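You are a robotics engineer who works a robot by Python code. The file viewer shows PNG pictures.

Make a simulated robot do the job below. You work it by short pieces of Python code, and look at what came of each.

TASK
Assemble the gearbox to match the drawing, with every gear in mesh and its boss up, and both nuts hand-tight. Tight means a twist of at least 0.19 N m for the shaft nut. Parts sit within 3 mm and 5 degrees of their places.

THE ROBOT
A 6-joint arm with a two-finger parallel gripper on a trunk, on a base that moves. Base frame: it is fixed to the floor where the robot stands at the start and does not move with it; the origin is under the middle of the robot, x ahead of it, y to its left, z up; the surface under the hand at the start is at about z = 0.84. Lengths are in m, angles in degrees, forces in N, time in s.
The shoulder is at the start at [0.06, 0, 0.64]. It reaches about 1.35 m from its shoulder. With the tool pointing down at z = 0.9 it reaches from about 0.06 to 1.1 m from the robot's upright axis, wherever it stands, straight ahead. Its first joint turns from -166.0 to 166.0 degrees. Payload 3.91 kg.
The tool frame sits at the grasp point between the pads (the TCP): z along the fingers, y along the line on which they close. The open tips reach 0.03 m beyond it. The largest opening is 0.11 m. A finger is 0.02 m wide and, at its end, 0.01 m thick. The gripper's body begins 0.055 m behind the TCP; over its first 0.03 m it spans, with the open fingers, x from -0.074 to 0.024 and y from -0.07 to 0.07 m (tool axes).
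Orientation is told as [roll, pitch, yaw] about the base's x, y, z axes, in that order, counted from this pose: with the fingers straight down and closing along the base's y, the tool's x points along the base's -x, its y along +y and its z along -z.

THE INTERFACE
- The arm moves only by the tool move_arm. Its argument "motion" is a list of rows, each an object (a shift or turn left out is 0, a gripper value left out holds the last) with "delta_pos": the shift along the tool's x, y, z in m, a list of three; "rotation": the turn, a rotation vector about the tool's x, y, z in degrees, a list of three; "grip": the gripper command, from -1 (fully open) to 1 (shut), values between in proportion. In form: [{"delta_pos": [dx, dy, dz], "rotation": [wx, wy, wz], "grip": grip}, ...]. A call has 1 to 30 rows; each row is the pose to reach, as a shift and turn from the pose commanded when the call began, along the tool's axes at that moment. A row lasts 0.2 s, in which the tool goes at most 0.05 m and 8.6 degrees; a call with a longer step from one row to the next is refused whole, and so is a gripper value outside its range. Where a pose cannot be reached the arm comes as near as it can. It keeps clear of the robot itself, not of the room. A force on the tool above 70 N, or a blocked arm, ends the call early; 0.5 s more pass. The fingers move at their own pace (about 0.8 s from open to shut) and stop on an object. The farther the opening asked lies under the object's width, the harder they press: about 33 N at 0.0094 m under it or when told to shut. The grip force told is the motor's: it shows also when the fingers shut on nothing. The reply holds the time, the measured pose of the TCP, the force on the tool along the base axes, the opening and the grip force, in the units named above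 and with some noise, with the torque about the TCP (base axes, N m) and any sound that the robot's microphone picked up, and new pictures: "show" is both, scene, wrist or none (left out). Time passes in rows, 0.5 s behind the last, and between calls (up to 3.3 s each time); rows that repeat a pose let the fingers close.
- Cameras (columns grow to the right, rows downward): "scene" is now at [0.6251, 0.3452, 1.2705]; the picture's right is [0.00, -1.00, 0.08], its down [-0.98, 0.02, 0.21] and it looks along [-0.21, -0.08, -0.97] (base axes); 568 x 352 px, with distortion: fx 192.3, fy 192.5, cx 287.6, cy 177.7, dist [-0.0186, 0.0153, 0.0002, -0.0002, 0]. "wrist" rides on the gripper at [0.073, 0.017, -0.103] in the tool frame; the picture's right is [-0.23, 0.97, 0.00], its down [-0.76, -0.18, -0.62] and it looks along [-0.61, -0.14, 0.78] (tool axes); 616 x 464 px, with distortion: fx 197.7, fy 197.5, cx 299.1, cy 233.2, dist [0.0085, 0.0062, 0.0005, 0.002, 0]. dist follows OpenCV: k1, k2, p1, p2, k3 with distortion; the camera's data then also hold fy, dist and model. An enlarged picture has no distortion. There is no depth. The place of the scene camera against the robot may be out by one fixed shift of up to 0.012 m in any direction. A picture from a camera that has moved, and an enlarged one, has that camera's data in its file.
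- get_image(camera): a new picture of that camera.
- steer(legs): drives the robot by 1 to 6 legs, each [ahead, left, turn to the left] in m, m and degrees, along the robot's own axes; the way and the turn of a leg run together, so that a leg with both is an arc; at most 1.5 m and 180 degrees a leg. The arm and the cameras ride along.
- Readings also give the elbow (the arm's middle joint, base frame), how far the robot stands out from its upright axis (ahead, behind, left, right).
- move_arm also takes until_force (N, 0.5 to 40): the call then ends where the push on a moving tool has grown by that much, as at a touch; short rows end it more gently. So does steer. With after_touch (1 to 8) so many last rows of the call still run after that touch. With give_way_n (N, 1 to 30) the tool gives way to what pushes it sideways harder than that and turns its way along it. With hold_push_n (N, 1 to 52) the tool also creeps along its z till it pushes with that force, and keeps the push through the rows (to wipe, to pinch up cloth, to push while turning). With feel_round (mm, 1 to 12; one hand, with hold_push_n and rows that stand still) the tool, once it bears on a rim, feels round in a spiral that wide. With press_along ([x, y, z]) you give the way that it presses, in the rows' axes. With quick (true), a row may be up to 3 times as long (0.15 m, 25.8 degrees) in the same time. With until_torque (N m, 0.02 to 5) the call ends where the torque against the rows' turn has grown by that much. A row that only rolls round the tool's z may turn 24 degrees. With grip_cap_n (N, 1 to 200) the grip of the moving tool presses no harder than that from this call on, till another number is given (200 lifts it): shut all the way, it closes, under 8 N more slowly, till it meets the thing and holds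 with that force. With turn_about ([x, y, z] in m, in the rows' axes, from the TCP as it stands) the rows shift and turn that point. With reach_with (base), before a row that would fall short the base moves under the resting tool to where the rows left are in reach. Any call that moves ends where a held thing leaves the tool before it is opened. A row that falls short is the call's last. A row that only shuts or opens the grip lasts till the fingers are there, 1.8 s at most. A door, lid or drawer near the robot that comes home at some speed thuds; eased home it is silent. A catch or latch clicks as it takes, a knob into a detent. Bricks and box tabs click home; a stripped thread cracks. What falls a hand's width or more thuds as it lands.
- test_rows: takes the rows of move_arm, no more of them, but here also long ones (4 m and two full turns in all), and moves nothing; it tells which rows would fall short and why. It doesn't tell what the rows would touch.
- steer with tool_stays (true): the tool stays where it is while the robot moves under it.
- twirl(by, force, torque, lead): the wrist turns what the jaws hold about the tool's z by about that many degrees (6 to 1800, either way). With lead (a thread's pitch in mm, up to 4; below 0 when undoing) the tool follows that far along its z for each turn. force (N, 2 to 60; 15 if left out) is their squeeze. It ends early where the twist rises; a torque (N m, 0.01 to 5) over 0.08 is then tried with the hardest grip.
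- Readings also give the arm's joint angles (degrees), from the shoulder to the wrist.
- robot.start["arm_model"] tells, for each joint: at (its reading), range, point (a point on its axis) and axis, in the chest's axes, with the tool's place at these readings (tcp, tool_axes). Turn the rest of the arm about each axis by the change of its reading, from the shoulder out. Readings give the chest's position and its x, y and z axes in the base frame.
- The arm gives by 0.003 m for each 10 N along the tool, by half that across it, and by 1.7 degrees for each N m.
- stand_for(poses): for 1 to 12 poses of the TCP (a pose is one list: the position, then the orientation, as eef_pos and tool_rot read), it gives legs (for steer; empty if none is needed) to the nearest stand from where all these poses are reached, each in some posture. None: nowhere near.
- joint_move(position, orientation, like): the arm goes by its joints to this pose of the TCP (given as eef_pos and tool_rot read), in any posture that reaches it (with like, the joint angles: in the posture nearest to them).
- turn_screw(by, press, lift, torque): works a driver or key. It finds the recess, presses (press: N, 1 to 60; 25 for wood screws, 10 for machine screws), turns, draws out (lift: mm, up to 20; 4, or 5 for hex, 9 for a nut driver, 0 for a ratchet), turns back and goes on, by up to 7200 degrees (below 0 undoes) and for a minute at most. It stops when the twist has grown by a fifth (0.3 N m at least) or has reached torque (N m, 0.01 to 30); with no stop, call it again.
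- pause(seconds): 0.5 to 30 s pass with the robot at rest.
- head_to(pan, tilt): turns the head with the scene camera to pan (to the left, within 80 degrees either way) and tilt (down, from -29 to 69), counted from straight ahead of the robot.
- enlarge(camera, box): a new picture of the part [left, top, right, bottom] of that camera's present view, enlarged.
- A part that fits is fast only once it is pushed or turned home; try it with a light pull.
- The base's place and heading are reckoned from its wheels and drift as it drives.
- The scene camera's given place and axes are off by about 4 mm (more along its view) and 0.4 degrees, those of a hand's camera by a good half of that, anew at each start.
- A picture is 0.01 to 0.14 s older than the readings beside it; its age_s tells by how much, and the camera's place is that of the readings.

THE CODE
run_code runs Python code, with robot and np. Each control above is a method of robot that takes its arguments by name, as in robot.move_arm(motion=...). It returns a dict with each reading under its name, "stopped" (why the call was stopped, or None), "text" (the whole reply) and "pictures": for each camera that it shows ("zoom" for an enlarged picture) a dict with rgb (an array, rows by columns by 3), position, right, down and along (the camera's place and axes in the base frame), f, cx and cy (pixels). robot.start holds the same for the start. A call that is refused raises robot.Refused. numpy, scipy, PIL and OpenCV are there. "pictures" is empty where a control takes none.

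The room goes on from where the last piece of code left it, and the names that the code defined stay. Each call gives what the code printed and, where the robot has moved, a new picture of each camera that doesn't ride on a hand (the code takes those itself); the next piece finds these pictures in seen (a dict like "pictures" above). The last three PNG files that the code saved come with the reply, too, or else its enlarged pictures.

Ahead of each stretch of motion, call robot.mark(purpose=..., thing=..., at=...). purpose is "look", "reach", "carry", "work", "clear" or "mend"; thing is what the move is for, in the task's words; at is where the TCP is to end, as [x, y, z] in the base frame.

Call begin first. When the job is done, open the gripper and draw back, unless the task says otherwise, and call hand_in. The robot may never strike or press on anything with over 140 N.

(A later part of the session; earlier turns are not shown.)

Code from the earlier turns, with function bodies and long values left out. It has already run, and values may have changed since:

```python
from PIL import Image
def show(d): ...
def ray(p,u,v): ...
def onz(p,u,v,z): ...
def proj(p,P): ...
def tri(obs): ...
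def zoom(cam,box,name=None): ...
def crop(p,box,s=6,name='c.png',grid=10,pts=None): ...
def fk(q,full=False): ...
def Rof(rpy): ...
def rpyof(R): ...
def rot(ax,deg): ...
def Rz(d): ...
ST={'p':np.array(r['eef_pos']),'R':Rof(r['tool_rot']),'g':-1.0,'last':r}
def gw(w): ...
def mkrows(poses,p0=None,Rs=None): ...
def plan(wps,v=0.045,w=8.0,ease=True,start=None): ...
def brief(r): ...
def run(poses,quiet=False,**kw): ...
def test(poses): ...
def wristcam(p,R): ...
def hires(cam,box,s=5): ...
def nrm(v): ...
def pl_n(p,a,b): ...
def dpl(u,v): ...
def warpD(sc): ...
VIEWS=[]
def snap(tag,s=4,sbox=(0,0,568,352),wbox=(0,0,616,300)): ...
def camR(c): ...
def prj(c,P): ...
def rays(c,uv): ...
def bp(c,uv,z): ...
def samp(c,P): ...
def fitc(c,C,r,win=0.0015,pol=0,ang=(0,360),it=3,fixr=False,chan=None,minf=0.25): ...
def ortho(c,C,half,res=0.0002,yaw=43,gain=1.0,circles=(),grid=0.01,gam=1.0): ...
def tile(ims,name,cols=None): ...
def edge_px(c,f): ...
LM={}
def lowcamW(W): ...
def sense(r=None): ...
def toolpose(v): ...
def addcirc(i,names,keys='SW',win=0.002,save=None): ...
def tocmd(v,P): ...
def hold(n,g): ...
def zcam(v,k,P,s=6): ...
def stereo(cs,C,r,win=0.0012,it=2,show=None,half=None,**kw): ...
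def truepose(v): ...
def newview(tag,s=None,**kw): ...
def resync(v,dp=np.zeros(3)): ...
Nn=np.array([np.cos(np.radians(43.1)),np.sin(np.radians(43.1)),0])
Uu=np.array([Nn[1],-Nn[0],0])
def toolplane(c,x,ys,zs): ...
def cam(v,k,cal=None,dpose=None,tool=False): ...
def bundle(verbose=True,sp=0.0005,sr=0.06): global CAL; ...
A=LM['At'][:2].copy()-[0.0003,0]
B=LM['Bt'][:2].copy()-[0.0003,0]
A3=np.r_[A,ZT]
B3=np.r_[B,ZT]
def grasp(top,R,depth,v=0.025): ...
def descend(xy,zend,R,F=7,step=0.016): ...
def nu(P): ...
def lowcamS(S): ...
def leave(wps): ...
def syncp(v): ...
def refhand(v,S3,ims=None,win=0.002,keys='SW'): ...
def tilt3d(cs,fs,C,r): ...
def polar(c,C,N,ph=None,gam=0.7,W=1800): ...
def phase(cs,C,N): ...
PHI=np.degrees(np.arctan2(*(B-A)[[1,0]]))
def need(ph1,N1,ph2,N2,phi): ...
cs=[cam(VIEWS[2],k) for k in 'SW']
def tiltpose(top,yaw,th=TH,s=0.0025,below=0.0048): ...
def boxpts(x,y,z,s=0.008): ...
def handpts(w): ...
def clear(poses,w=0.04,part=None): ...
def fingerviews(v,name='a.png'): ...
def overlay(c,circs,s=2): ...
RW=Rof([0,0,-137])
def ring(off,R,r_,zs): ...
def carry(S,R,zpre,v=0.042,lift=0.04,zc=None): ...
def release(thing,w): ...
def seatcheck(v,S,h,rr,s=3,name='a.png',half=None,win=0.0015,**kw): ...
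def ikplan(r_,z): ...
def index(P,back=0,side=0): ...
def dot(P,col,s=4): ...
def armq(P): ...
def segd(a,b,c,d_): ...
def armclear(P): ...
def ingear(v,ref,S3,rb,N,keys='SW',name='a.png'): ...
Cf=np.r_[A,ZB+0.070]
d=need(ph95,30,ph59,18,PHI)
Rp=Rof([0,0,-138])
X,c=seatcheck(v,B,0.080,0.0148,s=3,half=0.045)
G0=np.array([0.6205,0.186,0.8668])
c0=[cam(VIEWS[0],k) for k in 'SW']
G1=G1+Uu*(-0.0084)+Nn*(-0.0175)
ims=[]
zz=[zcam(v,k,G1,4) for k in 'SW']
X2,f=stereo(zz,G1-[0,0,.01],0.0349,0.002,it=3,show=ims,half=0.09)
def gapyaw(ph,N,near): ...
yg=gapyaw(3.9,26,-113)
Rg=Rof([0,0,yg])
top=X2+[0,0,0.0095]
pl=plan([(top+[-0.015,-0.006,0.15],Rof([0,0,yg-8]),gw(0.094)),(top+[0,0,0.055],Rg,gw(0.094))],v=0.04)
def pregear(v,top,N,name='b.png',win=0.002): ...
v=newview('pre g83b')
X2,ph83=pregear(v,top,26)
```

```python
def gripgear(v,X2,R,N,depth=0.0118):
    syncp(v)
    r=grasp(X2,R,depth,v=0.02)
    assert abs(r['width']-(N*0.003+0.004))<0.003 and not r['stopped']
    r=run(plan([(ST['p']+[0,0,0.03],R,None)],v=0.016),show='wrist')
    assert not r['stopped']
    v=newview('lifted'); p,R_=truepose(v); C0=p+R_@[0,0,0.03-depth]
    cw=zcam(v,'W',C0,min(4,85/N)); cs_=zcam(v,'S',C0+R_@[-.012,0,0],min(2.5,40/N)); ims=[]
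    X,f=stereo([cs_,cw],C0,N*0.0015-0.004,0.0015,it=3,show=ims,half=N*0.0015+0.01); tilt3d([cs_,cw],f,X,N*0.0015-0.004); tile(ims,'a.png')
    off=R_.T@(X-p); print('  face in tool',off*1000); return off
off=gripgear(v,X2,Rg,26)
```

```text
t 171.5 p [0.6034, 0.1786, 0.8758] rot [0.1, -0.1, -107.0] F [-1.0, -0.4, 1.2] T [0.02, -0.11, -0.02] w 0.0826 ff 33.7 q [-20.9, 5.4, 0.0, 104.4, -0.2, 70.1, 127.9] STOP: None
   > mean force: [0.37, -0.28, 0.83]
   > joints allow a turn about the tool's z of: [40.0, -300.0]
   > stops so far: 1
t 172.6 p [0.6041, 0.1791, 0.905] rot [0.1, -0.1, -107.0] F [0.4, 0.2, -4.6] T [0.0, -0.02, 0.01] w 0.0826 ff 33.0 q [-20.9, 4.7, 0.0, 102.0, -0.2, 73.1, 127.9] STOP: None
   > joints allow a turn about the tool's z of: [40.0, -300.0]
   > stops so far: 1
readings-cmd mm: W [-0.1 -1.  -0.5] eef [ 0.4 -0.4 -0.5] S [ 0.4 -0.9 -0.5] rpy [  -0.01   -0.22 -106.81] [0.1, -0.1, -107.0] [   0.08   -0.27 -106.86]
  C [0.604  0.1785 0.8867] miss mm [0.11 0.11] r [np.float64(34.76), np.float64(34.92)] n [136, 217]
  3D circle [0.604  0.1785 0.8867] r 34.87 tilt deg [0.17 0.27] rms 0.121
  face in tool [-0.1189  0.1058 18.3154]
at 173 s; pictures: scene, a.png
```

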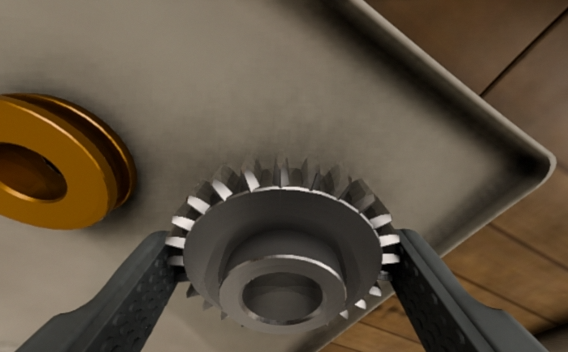

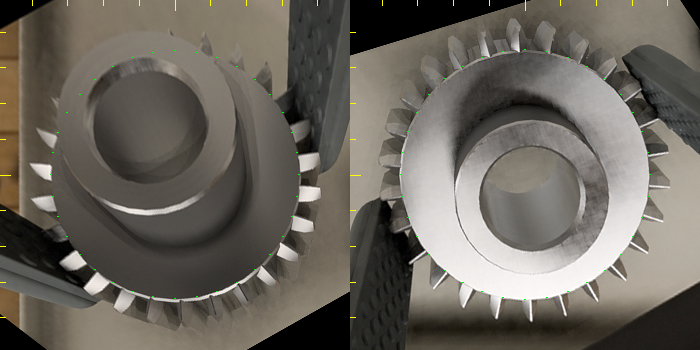

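```python
pl=carry(A,Rg,1.10,v=0.036,lift=0.015); clear(pl,0.083,ring(off,Rg,.042,[0,-.014])); clear([(np.r_[A,1.006],Rg,0)],0.092)
robot.mark(purpose='carry',thing='83 mm gear',at=[float(A[0]),float(A[1]),1.006])
r=run(pl,show='wrist'); assert not r['stopped']
def inhand(v,ref,S3,off,N,keys='SW'):
    ims=[]; p,R=refhand(v,ref,ims,keys=keys,win=0.003); C0=p+R@off; rr=N*0.0015-0.004
    zz=[zcam(v,'S',C0+R@[-.012,0,0],min(2.5,40/N)),zcam(v,'W',C0,min(4,85/N))]
    X,f=stereo(zz,C0,rr,0.0012,it=3,show=ims,half=N*0.0015+0.008); tilt3d(zz,f,X,rr); tile(ims,'a.png')
    ph=phase(zz,X,N); tile([polar(k,X,N,ph,gam=.6,W=1400) for k in zz],'c.png',1)
    print('  face in tool',R.T@(X-p)*1000,'part-shaft',(X-S3)*1000); return X,ph
v=newview('preA'); X,ph83=inhand(v,B3,A3,off,26)
```

```text
{'fing': (0.0248, 'B', 12, 0.8941), 'body': (0.0865, 'B', 3, 0.9791), 'cam': (0.1339, 'A', 12, 1.0091), 'head': (0.0737, 'B', 4, 0.944), 'part': (0.0249, 'B', 12, 0.8918)}
{'fing': (0.0172, 'B', 0, 0.976), 'body': (0.007, 'B', 0, 1.061), 'cam': (0.0462, 'A', 0, 1.091), 'head': (0.0051, 'A', 0, 1.0259)}
t 175.6 p [0.3845, 0.0891, 1.0992] rot [0.2, 0.0, -107.0] F [0.7, 0.1, -5.3] T [-0.04, 0.0, 0.01] w 0.0826 ff 32.9 q [-20.1, -18.7, 0.0, 104.2, -0.1, 94.4, 127.0] STOP: None
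   > joints allow a turn about the tool's z of: [40.0, -300.0]
   > stops so far: 1
readings-cmd mm: W [-0.3 -2.2 -1.8] eef [ 1.3 -0.6 -0.8] S [ 0.5 -1.4 -1. ] rpy [   0.04   -0.08 -106.86] [0.2, 0.0, -107.0] [   0.13   -0.12 -106.88]
  C [0.4329 0.0371 1.0529] miss mm [0.28 0.28] r [4.72, 4.72] n [134, 116]
  tip err [ 0.78  0.1  -1.14] hand-cmd [-0.28 -1.48 -0.05] rpy [   0.12   -0.07 -106.91]
  C [0.383  0.0881 1.0816] miss mm [0.1 0.1] r [np.float64(34.8), np.float64(34.92)] n [153, 208]
  3D circle [0.383  0.0881 1.0816] r 34.89 tilt deg [-0.04  0.23] rms 0.113
  phase 3.69 [np.float64(3.69), np.float64(3.92)] pitch 13.85
  face in tool [-0.0888  0.1152 18.3277] part-shaft [-0.1598 -1.6331 27.6199]
at 176 s; pictures: scene, a.png, c.png
```

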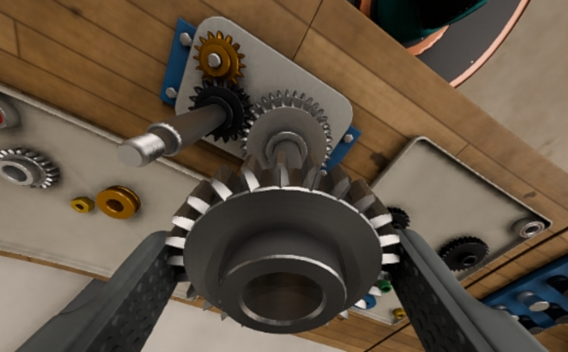

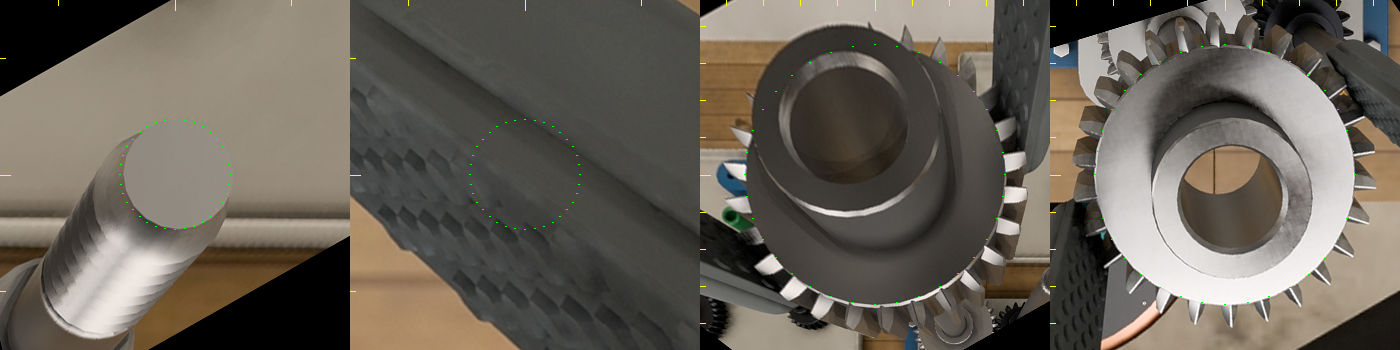

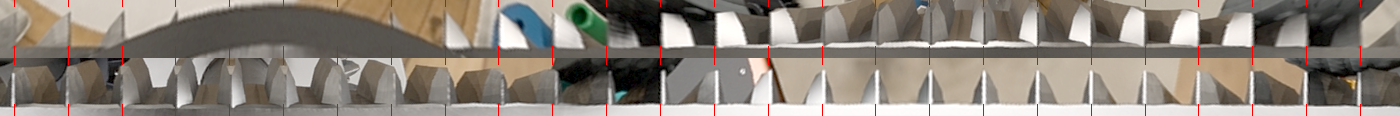

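```python
v=newview('preA'); X,ph83=inhand(v,B3,A3,off,26,keys='S')
xy=ST['p'][:2]-(X-A3)[:2]
assert np.linalg.norm((X-A3)[:2])<0.003
r=descend(xy,1.006,Rg,F=8,step=0.014)
assert not r['stopped']
v=release('83 mm gear',0.092)
X,c=seatcheck(v,A,0.094,0.0349,s=1.8,half=0.055)
ph83=phase(c,X,26); tile([polar(k,X,26,ph83) for k in c],'c.png',1)
cs=[cam(VIEWS[4],k) for k in 'W']; Cf=LM['g71'][:3]-[0,0,.01]; ph71=phase(cs+[cam(VIEWS[2],'S')],Cf,22); tile([polar(k,Cf,22,ph71,gam=.5) for k in cs+[cam(VIEWS[2],'S')]],'d.png',1)
```

```text
readings-cmd mm: W [-0.3 -2.2 -1.8] eef [ 1.3 -0.6 -0.8] S [ 0.5 -1.4 -1. ] rpy [   0.04   -0.08 -106.86] [0.2, 0.0, -107.0] [   0.13   -0.12 -106.88]
  n 135
  tip err [ 0.09 -0.14  0.  ] hand-cmd [ 0.41 -1.24 -1.19] rpy [   0.12   -0.07 -106.91]
  C [0.3837 0.0883 1.0805] miss mm [0.1 0.1] r [np.float64(34.79), np.float64(34.92)] n [154, 208]
  3D circle [0.3837 0.0883 1.0805] r 34.89 tilt deg [-0.03  0.23] rms 0.114
  phase 3.69 [np.float64(3.69), np.float64(3.92)] pitch 13.85
  face in tool [-0.0945  0.1115 18.3225] part-shaft [ 0.5163 -1.3961 26.4878]
t 178.1 p [0.3834, 0.0894, 1.0609] rot [0.2, 0.1, -107.0] F [-0.6, 0.4, -5.0] T [-0.02, 0.0, 0.0] w 0.0826 ff 33.0 q [-20.3, -19.2, 0.0, 108.5, -0.1, 90.5, 127.2] STOP: stopped in row 4: the force on the tool changed by as much as was asked; the commanded pose now lies on the row's line, as far along as the tool got
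   > joints allow a turn about the tool's z of: [40.0, -300.0]
   > stops so far: 1
   > stopped in row 4: the force on the tool changed by as much as was asked; the commanded pose now lies on the row's line, as far along as the tool got
Traceback (most recent call last):
  File "code90", line 6, in <module>
    assert not r['stopped']
           ^^^^^^^^^^^^^^^^
AssertionError
at 178 s; pictures: scene, a.png, c.png
```

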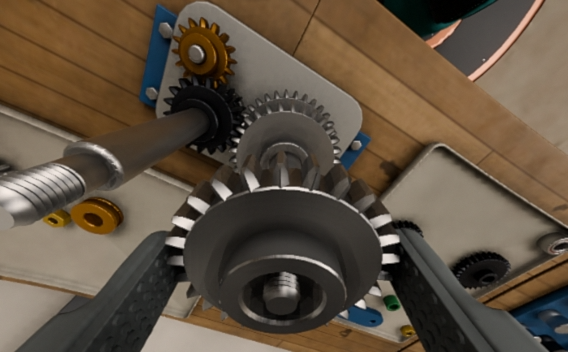

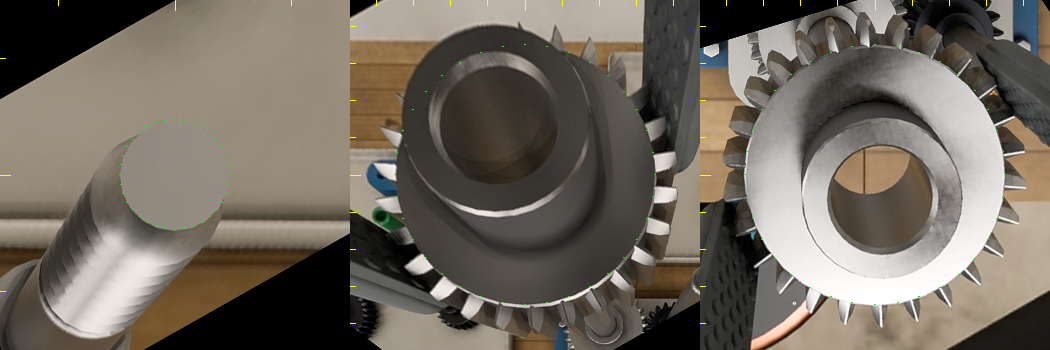

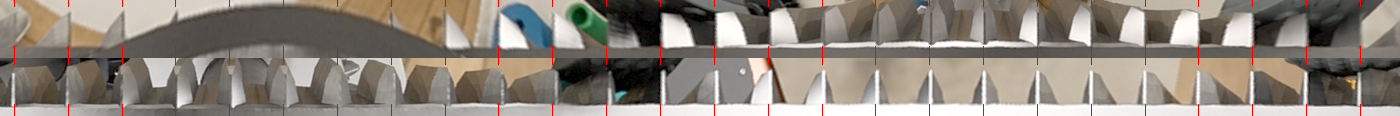

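```python
v=newview('stuck'); ST['R']=Rg.copy(); X,ph83=inhand(v,A3,A3,off,26,keys='SW')
```

```text
readings-cmd mm: W [-0.8  0.  -0. ] eef [0. 0. 0.] S [-0.4  0.3  0. ] rpy [   0.07   -0.08 -106.8 ] [0.2, 0.1, -107.0] [   0.17   -0.09 -106.87]
  C [0.3833 0.0892 1.054 ] miss mm [0. 0.] r [4.72, 4.72] n [208, 238]
  tip err [ 0.15 -0.51  0.03] hand-cmd [-0.54  0.63 -0.02] rpy [   0.15   -0.03 -106.89]
  C [0.383  0.0899 1.0425] miss mm [0.11 0.11] r [np.float64(34.81), np.float64(34.92)] n [148, 208]
  3D circle [0.383  0.0899 1.0425] r 34.88 tilt deg [-0.06  0.22] rms 0.114
  phase 3.69 [np.float64(3.69), np.float64(3.92)] pitch 13.85
  face in tool [-0.0935  0.1316 18.3374] part-shaft [ -0.1791   0.1929 -11.4609]
at 178 s; pictures: a.png, c.png
```

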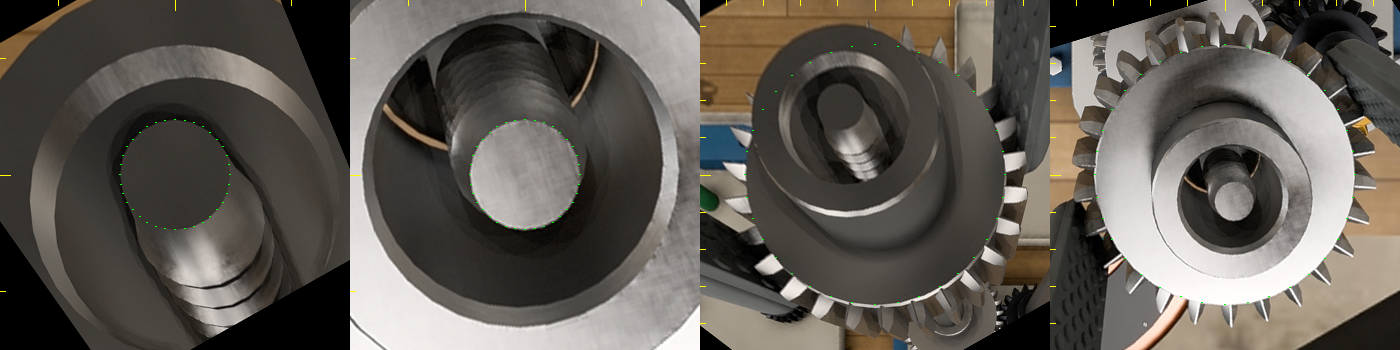

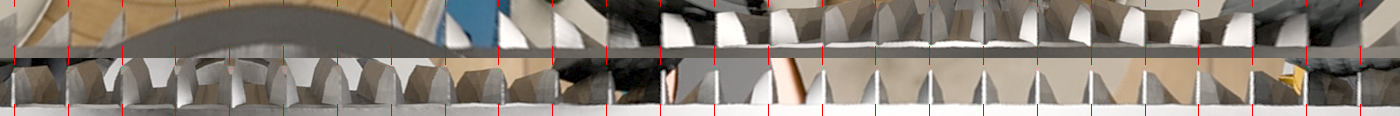

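```python
syncp(v); xy=ST['p'][:2]-(X-A3)[:2]
pl=[(np.r_[xy,z],Rg,1.0) for z in (1.058,1.05,1.035,1.02,1.006)]
r=run(pl,until_force=12,show='wrist')
assert not r['stopped']
v=release('83 mm gear',0.092)
X,c=seatcheck(v,A,0.094,0.0349,s=1.8,half=0.055)
ph83=phase(c,X,26); tile([polar(k,X,26,ph83) for k in c],'c.png',1)
cs=[cam(VIEWS[4],'W'),cam(VIEWS[2],'S')]; Cf=LM['g71'][:3]-[0,0,.01]; ph71=phase(cs,Cf,22); tile([polar(k,Cf,22,ph71,gam=.5) for k in cs],'d.png',1)
```

```text
t 180.9 p [0.3826, 0.089, 1.0068] rot [0.2, 0.1, -107.0] F [1.9, 2.1, -4.2] T [0.06, -0.03, -0.06] w 0.0826 ff 33.0 q [-20.3, -19.4, 0.0, 114.4, -0.1, 84.9, 127.2] STOP: None
   > joints allow a turn about the tool's z of: [40.0, -300.0]
   > stops so far: 1
t 181.5 p [0.3834, 0.0893, 1.0071] rot [0.2, 0.1, -107.0] F [0.3, -0.5, -1.0] T [0.01, 0.0, 0.01] w 0.0914 ff 0.1 q [-20.2, -19.4, 0.0, 114.4, -0.1, 84.9, 127.1] STOP: None
   > mean force: [0.73, 0.48, -1.64]
   > joints allow a turn about the tool's z of: [40.0, -300.0]
   > stops so far: 1
readings-cmd mm: W [-0.4 -1.2  0.5] eef [ 0.4 -0.5  1.1] S [-0.1 -0.9  0.9] rpy [   0.12   -0.06 -106.94] [0.2, 0.1, -107.0] [   0.13   -0.09 -106.87]
  C [0.3836 0.0896 0.9628] miss mm [0.15 0.15] r [np.float64(35.24), np.float64(35.05)] n [152, 174]
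  seat error mm [ 0.43 -0.05 -0.17]
  phase 3.92 [np.float64(3.69), np.float64(4.15)] pitch 13.85
  phase 16.09 [np.float64(15.82), np.float64(0.55)] pitch 16.36
at 182 s; pictures: scene, a.png, c.png, d.png
```

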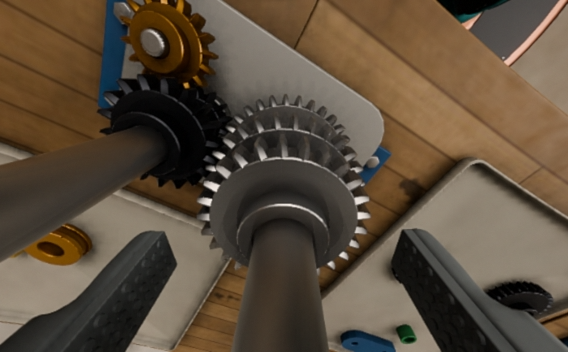

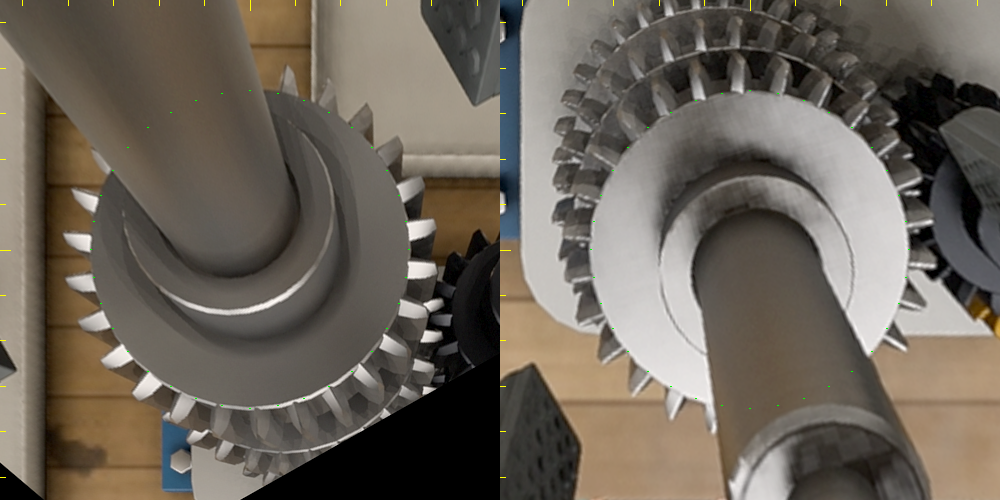

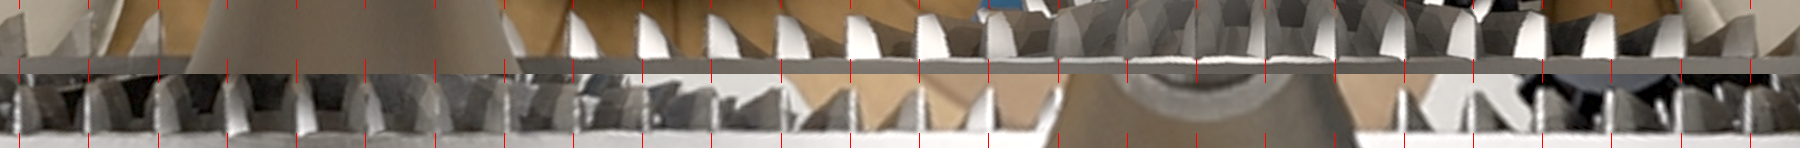

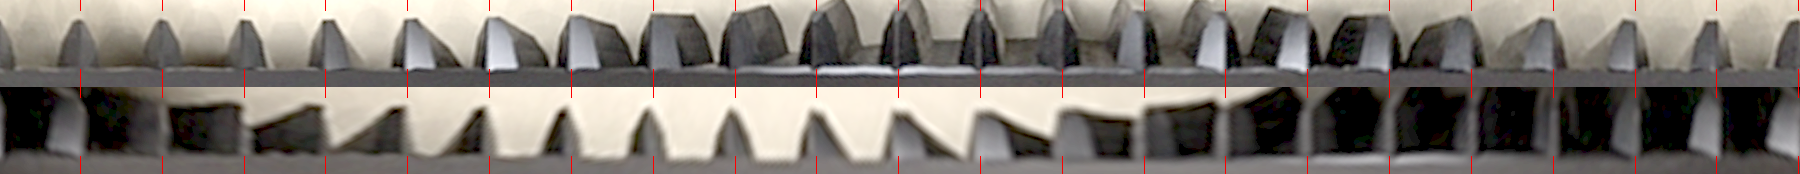

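```python
yg=gapyaw(16.0,22,-100); Rg=Rof([0,0,yg]); top=LM['g71'][:3]+[0.0003,0,0.0005]; print(yg)
robot.mark(purpose='reach',thing='71 mm gear',at=[float(top[0]),float(top[1]),0.875])
pl=leave([([0.345,0.155,1.115],Rof([0,0,-105]),gw(0.086)),([0.268,0.29,1.02],Rg,gw(0.082)),(top+[0,0,0.055],Rg,gw(0.082))]); clear(pl[3:],0.09); test(pl)
r=run(pl,show='wrist'); assert not r['stopped']
v=newview('pre g71'); X2,ph71=pregear(v,top,22,win=0.003)
```

```text
-98.54545454545455
{'fing': (0.0334, 'A', 0, 0.8921), 'body': (0.0992, 'A', 3, 0.9771), 'cam': (0.1583, 'A', 0, 1.0071), 'head': (0.0766, 'A', 2, 0.942)}
12 every row is in reach
t 184.5 p [0.2551, 0.3106, 0.9233] rot [0.4, -0.2, -98.6] F [-0.3, -0.2, 0.7] T [-0.03, 0.0, -0.02] w 0.0826 ff 0.1 q [-55.9, -14.9, 0.0, 119.8, -0.5, 75.0, 154.6] STOP: None
   > joints allow a turn about the tool's z of: [10.0, -320.0]
   > stops so far: 1
readings-cmd mm: W [-0.7 -0.  -0.7] eef [-0.7 -0.4  1.2] S [-0.7 -0.2  0.3] rpy [  0.41  -0.23 -98.42] [0.4, -0.2, -98.6] [  0.46  -0.26 -98.51]
  C [0.2556 0.3115 0.8569] miss mm [0.14 0.14] r [np.float64(29.12), np.float64(29.05)] n [198, 205]
  phase 15.82 [np.float64(16.09), np.float64(15.55)] pitch 16.36
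  rel [  0.4692   0.7097 -65.4455]
at 184 s; pictures: scene, b.png, c.png
```

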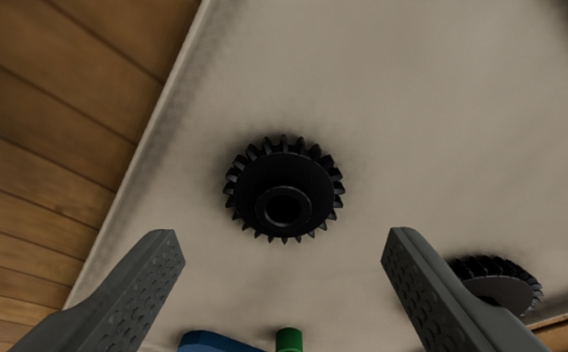

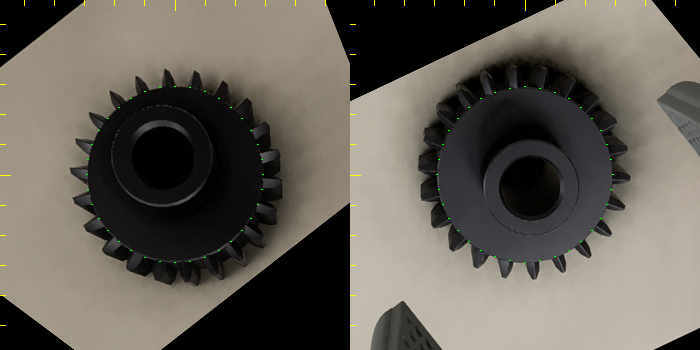

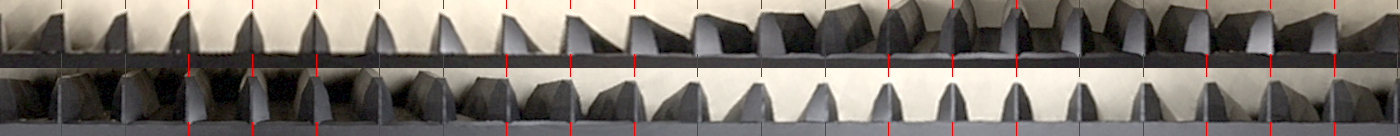

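```python
ST['R']=Rof([0.2,-0.1,yg])
off=gripgear(v,X2,Rg,22)
assert abs(off[2]-0.0182)<0.002
d=need(ph83,26,ph71,22,PHI); yp=yg+d
if yp>-100: yp-=360/22
print('turn',d,'yaw',yp); Rp=Rof([0,0,yp])
pl=carry(B,Rp,1.10,v=0.036,lift=0.015); clear(pl,0.071,ring(off,Rp,.036,[0,-.014])); clear([(np.r_[B,1.006],Rp,0)],0.08)
robot.mark(purpose='carry',thing='71 mm gear',at=[float(B[0]),float(B[1]),1.006])
r=run(pl,show='wrist'); assert not r['stopped']
v=newview('preB'); X,ph71=inhand(v,A3,B3,off,22,keys='W')
print('turn',need(ph83,26,ph71,22,PHI))
```

```text
t 186.5 p [0.2565, 0.3107, 0.8744] rot [0.1, 0.2, -98.7] F [0.0, 1.2, 0.4] T [0.11, 0.05, 0.01] w 0.0703 ff 33.3 q [-55.6, -13.7, 0.0, 124.0, 0.1, 69.5, 154.1] STOP: None
   > mean force: [-0.07, 0.29, 0.1]
   > joints allow a turn about the tool's z of: [10.0, -320.0]
   > stops so far: 1
t 188.4 p [0.2564, 0.3122, 0.9049] rot [-0.2, 0.0, -98.6] F [0.9, 0.2, 0.2] T [0.01, 0.01, -0.01] w 0.0002 ff 25.0 q [-55.5, -14.4, 0.0, 121.4, 0.2, 73.0, 154.0] STOP: stopped in row 3: the held thing left the tool; the commanded pose is now the measured one
   > joints allow a turn about the tool's z of: [10.0, -320.0]
   > stops so far: 1
   > stopped in row 3: the held thing left the tool; the commanded pose is now the measured one
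Traceback (most recent call last):
  File "code94", line 3, in <module>
    off=gripgear(v,X2,Rg,22)
  File "code88", line 7, in gripgear
    assert not r['stopped']
           ^^^^^^^^^^^^^^^^
AssertionError
at 188 s; pictures: scene
```

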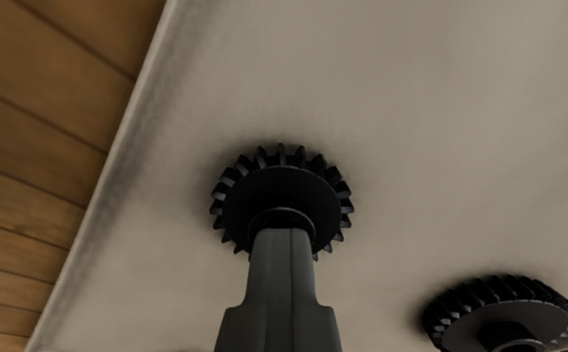

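```python
X2o=X2.copy(); pho=ph71
v=newview('slip'); ST['R']=Rg.copy()
X2,ph71=pregear(v,X2o+[0,0,.01],22,win=0.003); print((X2-X2o)*1000,ph71-pho)
print(ST['last']['text'])
```

```text
readings-cmd mm: W [ 0.5 -0.9 -1.6] eef [0. 0. 0.] S [ 0.1 -1.1 -1.1] rpy [ -0.29   0.02 -98.45] [-0.2, 0.0, -98.6] [ -0.2   -0.04 -98.52]
  C [0.2571 0.3118 0.8571] miss mm [0.11 0.11] r [np.float64(29.15), np.float64(29.03)] n [171, 162]
  phase 16.09 [np.float64(0.27), np.float64(15.82)] pitch 16.36
  rel [  0.5112   0.2608 -46.9123]
[1.5443 0.3211 0.1822] 0.2727272727272716
clock: 188.4
eef_pos: [0.2564, 0.3122, 0.9049]
tool_rot: [-0.2, 0.0, -98.6]
wrist_force: [0.9, 0.2, 0.2]
torque: [0.01, 0.01, -0.01]
width: 0.0002
finger_force: 25.0
joint angles: [-55.5, -14.4, 0.0, 121.4, 0.2, 73.0, 154.0]
elbow: [-0.0478, -0.1314, 1.2276]
joints allow a turn about the tool's z of: [10.0, -320.0]
robot x, y, heading: [-0.0472, -0.0472, -0.1]
stands out: [0.373, 0.305, 0.456, 0.305]
chest position: [0.0101, -0.0479, 0.6391]
chest axes: [[1.0, -0.0002, -0.0014], [0.0002, 1.0, -0.0007], [0.0014, 0.0007, 1.0]]
head pan, tilt: [0.1, 27.1]
stops so far: 1
stopped in row 3: the held thing left the tool; the commanded pose is now the measured one
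at 188 s; pictures: b.png, c.png
```

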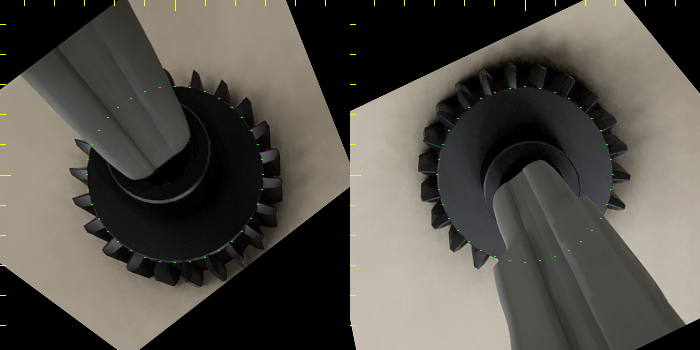

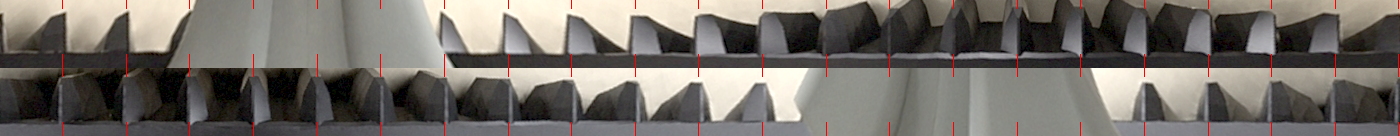

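```python
robot.mark(purpose='mend',thing='71 mm gear',at=[float(X2[0]),float(X2[1]),0.875])
r=run(hold(1,gw(0.082)))
off=gripgear(v,X2,Rg,22)
assert abs(off[2]-0.0182)<0.002
```

```text
t 189.4 p [0.2554, 0.3115, 0.9042] rot [-0.3, -0.1, -98.6] F [-0.5, -0.5, 0.1] T [-0.02, 0.02, -0.01] w 0.0822 ff 0.0 q [-55.5, -14.3, 0.0, 121.3, 0.2, 73.1, 154.0] STOP: None
   > mean force: [-0.1, 0.17, -0.07]
   > joints allow a turn about the tool's z of: [10.0, -320.0]
   > stops so far: 1
t 191.3 p [0.2557, 0.3109, 0.8752] rot [-0.4, -0.1, -98.5] F [-0.9, 1.4, 0.2] T [-0.11, 0.03, -0.02] w 0.0704 ff 32.8 q [-55.4, -13.7, 0.0, 123.9, 0.3, 69.9, 153.9] STOP: None
   > mean force: [-0.03, 0.23, 0.03]
   > joints allow a turn about the tool's z of: [10.0, -320.0]
   > stops so far: 1
t 192.4 p [0.2569, 0.3106, 0.9057] rot [-0.4, -0.1, -98.5] F [0.1, 0.5, -3.2] T [0.01, 0.0, 0.01] w 0.0704 ff 33.2 q [-55.3, -14.3, 0.0, 121.1, 0.3, 73.4, 153.8] STOP: None
   > joints allow a turn about the tool's z of: [10.0, -320.0]
   > stops so far: 1
readings-cmd mm: W [ 1.6 -1.  -0.7] eef [-0.2 -1.2  0.4] S [ 0.5 -0.3 -0.4] rpy [ -0.39  -0.32 -98.44] [-0.4, -0.1, -98.5] [ -0.38  -0.18 -98.51]
  C [0.2577 0.3114 0.8874] miss mm [0.13 0.13] r [np.float64(28.69), np.float64(28.92)] n [138, 185]
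  3D circle [0.2577 0.3115 0.8874] r 28.89 tilt deg [0.07 0.55] rms 0.149
  face in tool [ 0.5213 -0.0207 17.6271]
at 192 s; pictures: scene, a.png
```

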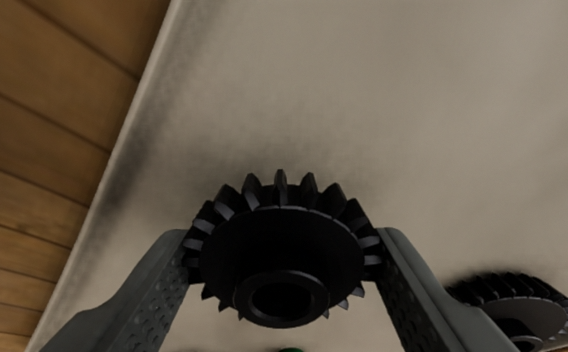

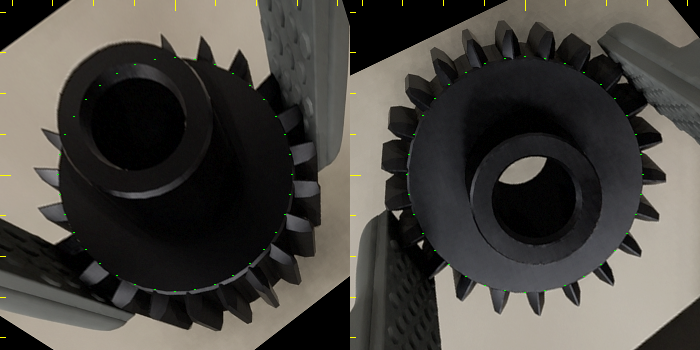

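```python
ST['R']=Rof([-0.25,-0.15,yg])
d=need(ph83,26,ph71,22,PHI); yp=yg+d
if yp>-100: yp-=360/22
print('turn',d,'yaw',yp); Rp=Rof([0,0,yp])
pl=carry(B,Rp,1.10,v=0.036,lift=0.015); clear(pl,0.071,ring(off,Rp,.036,[0,-.014])); clear([(np.r_[B,1.006],Rp,0)],0.08)
robot.mark(purpose='carry',thing='71 mm gear',at=[float(B[0]),float(B[1]),1.006])
r=run(pl,show='wrist'); assert not r['stopped']
v=newview('preB'); X,ph71=inhand(v,A3,B3,off,22,keys='W')
print('turn',need(ph83,26,ph71,22,PHI))
```

```text
turn -0.7090982452296402 yaw -115.61818915432055
{'fing': (0.021, 'A', 14, 0.8937), 'body': (0.0893, 'A', 5, 0.9785), 'cam': (0.1346, 'B', 14, 1.0085), 'head': (0.0773, 'A', 6, 0.9438), 'part': (0.0273, 'A', 14, 0.8921)}
{'fing': (0.0071, 'A', 0, 0.976), 'body': (0.007, 'B', 0, 1.061), 'cam': (0.0483, 'B', 0, 1.091), 'head': (0.0073, 'B', 0, 1.0259)}
t 195.9 p [0.4313, 0.0345, 1.1002] rot [-0.1, 0.4, -115.6] F [0.1, 1.1, -2.9] T [0.01, -0.03, 0.01] w 0.0704 ff 33.5 q [-10.9, -15.7, 0.0, 101.8, 0.5, 93.7, 126.5] STOP: None
   > joints allow a turn about the tool's z of: [40.0, -290.0]
   > stops so far: 1
readings-cmd mm: W [-1.6 -2.6 -0.3] eef [-0.9 -2.5  0.2] S [-0.8 -2.2  0. ] rpy [  -0.19    0.28 -115.5 ] [-0.1, 0.4, -115.6] [  -0.19    0.35 -115.5 ]
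  n 240
  tip err [ 0.16 -0.71  0.  ] hand-cmd [-1.24 -1.75 -0.03] rpy [  -0.16    0.34 -115.53]
  C [0.4313 0.036  1.0823] miss mm [0.09 0.09] r [np.float64(28.9), np.float64(28.89)] n [142, 188]
  3D circle [0.4313 0.036  1.0823] r 28.9 tilt deg [-0.07  0.06] rms 0.12
  phase 15.27 [np.float64(15.27), np.float64(15.27)] pitch 16.36
  face in tool [ 0.6788  0.0982 17.6797] part-shaft [-0.8594 -1.0628 28.2976]
turn 0.10908357295218965
at 196 s; pictures: scene, a.png, c.png
```

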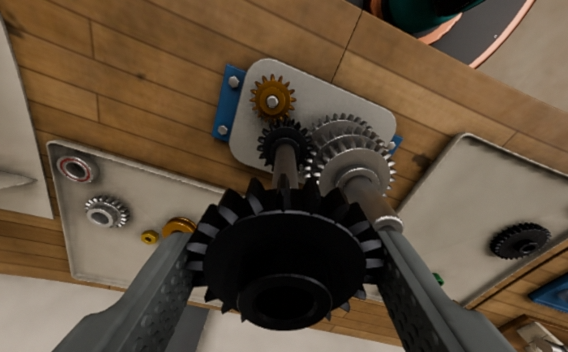

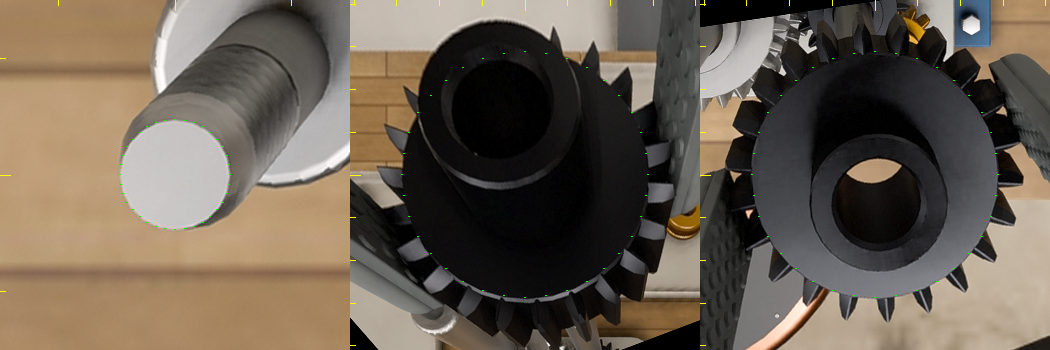

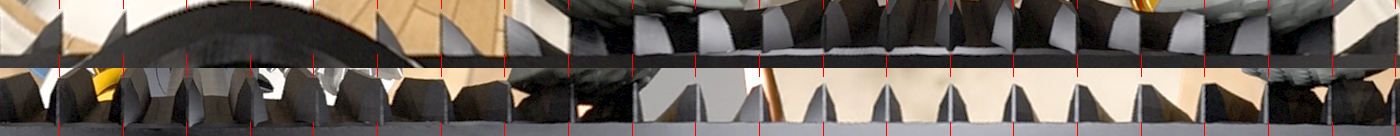

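```python
def descend(xy,zend,R,zsh,F=11):
    """slow near the shoulder (TCP height zsh)"""
    z0=ST['p'][2]; zs=[z for z in (z0-0.012,(z0-0.012+zsh+0.004)/2,zsh+0.004,zsh+0.0005,zsh-0.003) if z<z0-0.002]
    n=max(1,int(np.ceil((zs[-1]-zend)/0.016))); zs+=list(np.linspace(zs[-1],zend,n+1)[1:])
    return run([(np.r_[xy,z],R,1.0) for z in zs],until_force=F,show='wrist')
xy=ST['p'][:2]-(X-B3)[:2]
r=descend(xy,1.006,Rp,1.0615)
assert not r['stopped']
v=release('71 mm gear',0.079)
X,c=seatcheck(v,B,0.094,0.029,s=2,half=0.055)
```

```text
t 200.3 p [0.4324, 0.0361, 1.0052] rot [-0.1, 0.5, -115.5] F [2.8, 1.3, -1.9] T [0.03, -0.06, -0.03] w 0.0704 ff 32.9 q [-11.0, -16.2, 0.0, 112.1, 0.5, 83.9, 126.5] STOP: None
   > joints allow a turn about the tool's z of: [40.0, -290.0]
   > stops so far: 1
t 200.8 p [0.4321, 0.0357, 1.0053] rot [-0.1, 0.4, -115.5] F [0.3, 0.6, -0.4] T [-0.01, 0.04, 0.02] w 0.0793 ff 0.0 q [-11.0, -16.2, 0.0, 112.1, 0.5, 83.9, 126.5] STOP: None
   > mean force: [0.83, 0.53, -0.64]
   > joints allow a turn about the tool's z of: [40.0, -290.0]
   > stops so far: 1
readings-cmd mm: W [-1.6 -3.4 -1.5] eef [-0.9 -2.4 -0.7] S [-1.2 -2.4 -0.7] rpy [  -0.3     0.38 -115.46] [-0.1, 0.4, -115.5] [  -0.21    0.37 -115.49]
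  C [0.4325 0.0363 0.9629] miss mm [0.1 0.1] r [np.float64(29.1), np.float64(28.86)] n [172, 170]
  seat error mm [ 0.32 -0.71 -0.1 ]
at 201 s; pictures: scene, a.png
```

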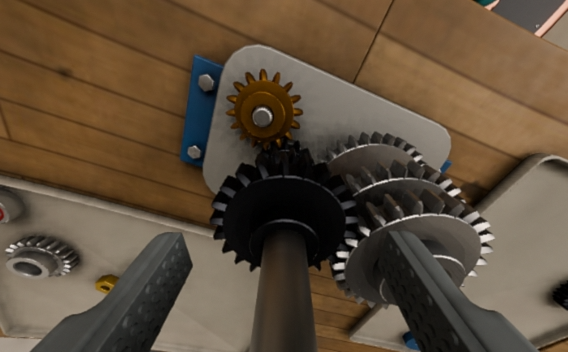

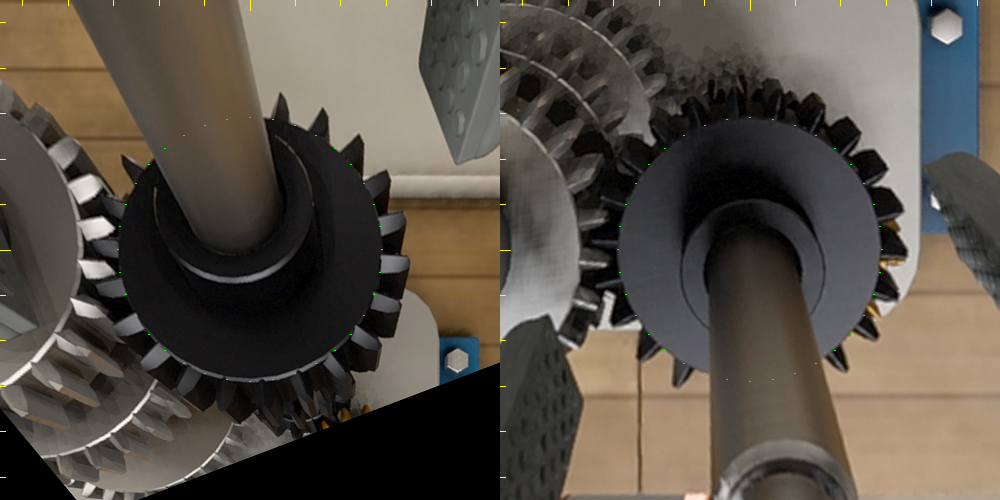

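```python
syncp(v); ST['R']=Rof([-0.15,0.3,yp])
hub2=LM['hub2'][:3]+[0.0005,0,0.001]
robot.mark(purpose='reach',thing='hub',at=[float(hub2[0]),float(hub2[1]),0.875])
pl=leave([([0.49,0.055,1.12],Rof([0,0,-122]),gw(0.076)),([0.665,0.113,1.03],RW,gw(0.07)),(hub2+[0,0,0.065],RW,gw(0.07))]); clear(pl[3:],0.079); test(pl)
r=run(pl,show='wrist'); assert not r['stopped']
v=newview('pre hub2'); ims=[]
zz=[zcam(v,k,hub2,2.2) for k in 'SW']
X,f=stereo(zz,hub2,0.029,0.003,it=3,show=ims,half=0.05); print(X-truepose(v)[0])
nut1=np.array([0.7601,0.1080,0.8548]); zn=[zcam(v,k,nut1,5) for k in 'SW']; ims+=[ortho(k,nut1,0.025,0.025/175) for k in zn]; tile(ims,'b.png')
g65=LM['g65'][:3]+[0.0005,0,0.0005]; cs=[cam(VIEWS[0],k) for k in 'SW']; Cf=LM['g65'][:3]-[0,0,.01]; ph65=phase(cs,Cf,20); tile([polar(k,Cf,20,ph65) for k in cs],'c.png',1)
```

```text
{'fing': (0.0419, 'B', 0, 0.8953), 'body': (0.1089, 'B', 2, 0.9803), 'cam': (0.1698, 'B', 0, 1.0103), 'head': (0.0798, 'B', 2, 0.9453)}
12 every row is in reach
t 203.8 p [0.6966, 0.1231, 0.9258] rot [0.0, -0.2, -137.0] F [-0.2, 0.0, -0.7] T [-0.02, 0.0, -0.02] w 0.0707 ff 0.1 q [-14.1, 11.2, 0.0, 91.8, -0.2, 76.8, 151.1] STOP: None
   > joints allow a turn about the tool's z of: [20.0, -320.0]
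   > stops so far: 1
readings-cmd mm: W [ 0.4  1.1 -1.6] eef [1.5 1.3 0.5] S [1.7 1.4 0.2] rpy [   0.09   -0.2  -137.  ] [0.0, -0.2, -137.0] [   0.18   -0.25 -136.96]
  C [0.6948 0.1219 0.8606] miss mm [0.19 0.19] r [np.float64(29.02), np.float64(29.17)] n [214, 231]
[-0.0015 -0.0011 -0.0644]
  phase 1.5 [np.float64(15.9), np.float64(1.2)] pitch 18.0
at 204 s; pictures: scene, b.png, c.png
```

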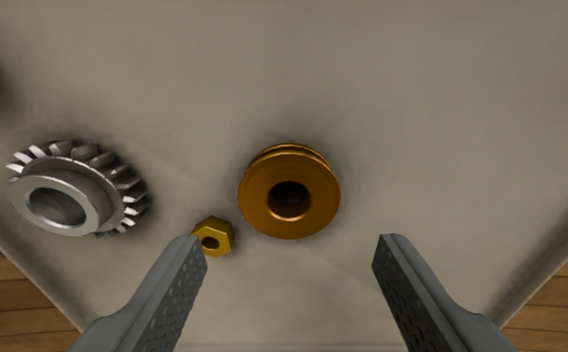

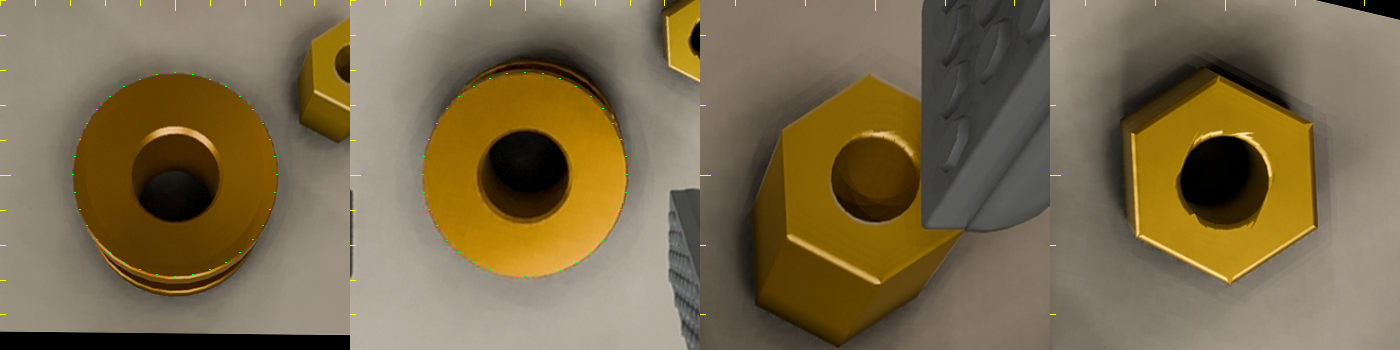

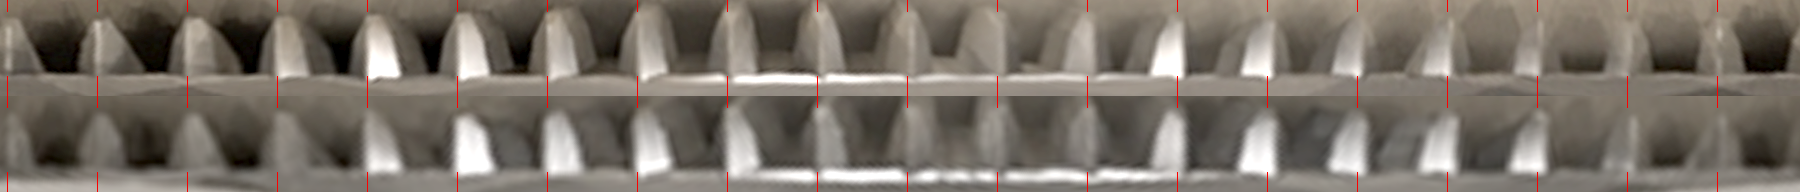

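```python
def liftcheck(R,w):
    r=run(plan([(ST['p']+[0,0,0.03],R,None)],v=0.016))
    assert not r['stopped'] and abs(r['width']-w)<0.003
def inring(v,ref,S3,zt,rr,keys='SW',sz=(2,3),**kw):
    ims=[]; p,R=refhand(v,ref,ims,keys=keys,win=0.003)
    C0=p+R@[0,0,zt]; zz=[zcam(v,'S',C0,sz[0]),zcam(v,'W',C0,sz[1])]
    X,f=stereo(zz,C0,rr,0.0015,it=3,show=ims,half=rr*1.5,**kw); tilt3d(zz,f,X,rr)
    print('  in tool',R.T@(X-p)*1000,'part-shaft',(X-S3)*1000); tile(ims,'a.png'); return X,R.T@(X-p)
syncp(v)
r=grasp(X,RW,0.015); liftcheck(RW,0.0585)
pl=carry(A,RW,1.10,lift=0.015); clear(pl,0.059,ring([0,0,.015],RW,.03,[0,-.018]))
robot.mark(purpose='carry',thing='hub',at=[float(A[0]),float(A[1]),1.006])
r=run(pl,show='wrist'); assert not r['stopped']
v=newview('preA'); X,off=inring(v,B3,A3,0.015,0.029)
```

```text
t 205.8 p [0.6946, 0.1221, 0.8766] rot [-0.1, -0.2, -137.0] F [-0.3, 0.1, 1.6] T [0.08, -0.03, 0.01] w 0.0586 ff 33.5 q [-14.0, 11.9, 0.0, 96.1, -0.2, 71.9, 151.0] STOP: None
   > mean force: [-0.44, -0.15, 0.48]
   > joints allow a turn about the tool's z of: [20.0, -320.0]
   > stops so far: 1
t 207.2 p [0.6946, 0.1216, 0.9066] rot [-0.1, -0.3, -137.0] F [0.4, 0.0, -2.1] T [-0.02, 0.02, -0.01] w 0.0586 ff 34.0 q [-14.0, 11.3, 0.0, 93.7, -0.2, 75.0, 151.0] STOP: None
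   > joints allow a turn about the tool's z of: [20.0, -320.0]
   > stops so far: 1
{'fing': (0.0234, 'A', 12, 0.8968), 'body': (0.101, 'B', 12, 0.9818), 'cam': (0.1339, 'A', 12, 1.0118), 'head': (0.0889, 'A', 12, 0.9468), 'part': (0.0218, 'A', 12, 0.8938)}
t 210.5 p [0.3831, 0.0904, 1.1005] rot [0.1, -0.1, -137.0] F [-0.5, 0.0, -3.2] T [0.0, 0.03, 0.02] w 0.0586 ff 33.1 q [-20.4, -18.5, 0.0, 103.9, -0.2, 94.6, 157.4] STOP: None
   > joints allow a turn about the tool's z of: [10.0, -330.0]
   > stops so far: 1
readings-cmd mm: W [-0.4 -0.8 -0.2] eef [-0.1  0.7  0.5] S [0.4 0.4 0.2] rpy [   0.2    -0.32 -137.  ] [0.1, -0.1, -137.0] [   0.19   -0.21 -136.98]
  C [0.4319 0.0365 1.0538] miss mm [0.01 0.01] r [4.72, 4.72] n [136, 240]
  tip err [-0.24 -0.55 -0.18] hand-cmd [0.21 0.65 0.32] rpy [   0.17   -0.21 -136.99]
  C [0.3837 0.0906 1.0851] miss mm [0.08 0.08] r [np.float64(29.01), np.float64(29.27)] n [188, 184]
  3D circle [0.3837 0.0906 1.0852] r 29.18 tilt deg [0.17 0.24] rms 0.117
  in tool [ 0.4516  0.0382 15.1789] part-shaft [ 0.5551  0.8599 31.1444]
at 210 s; pictures: scene, a.png
```

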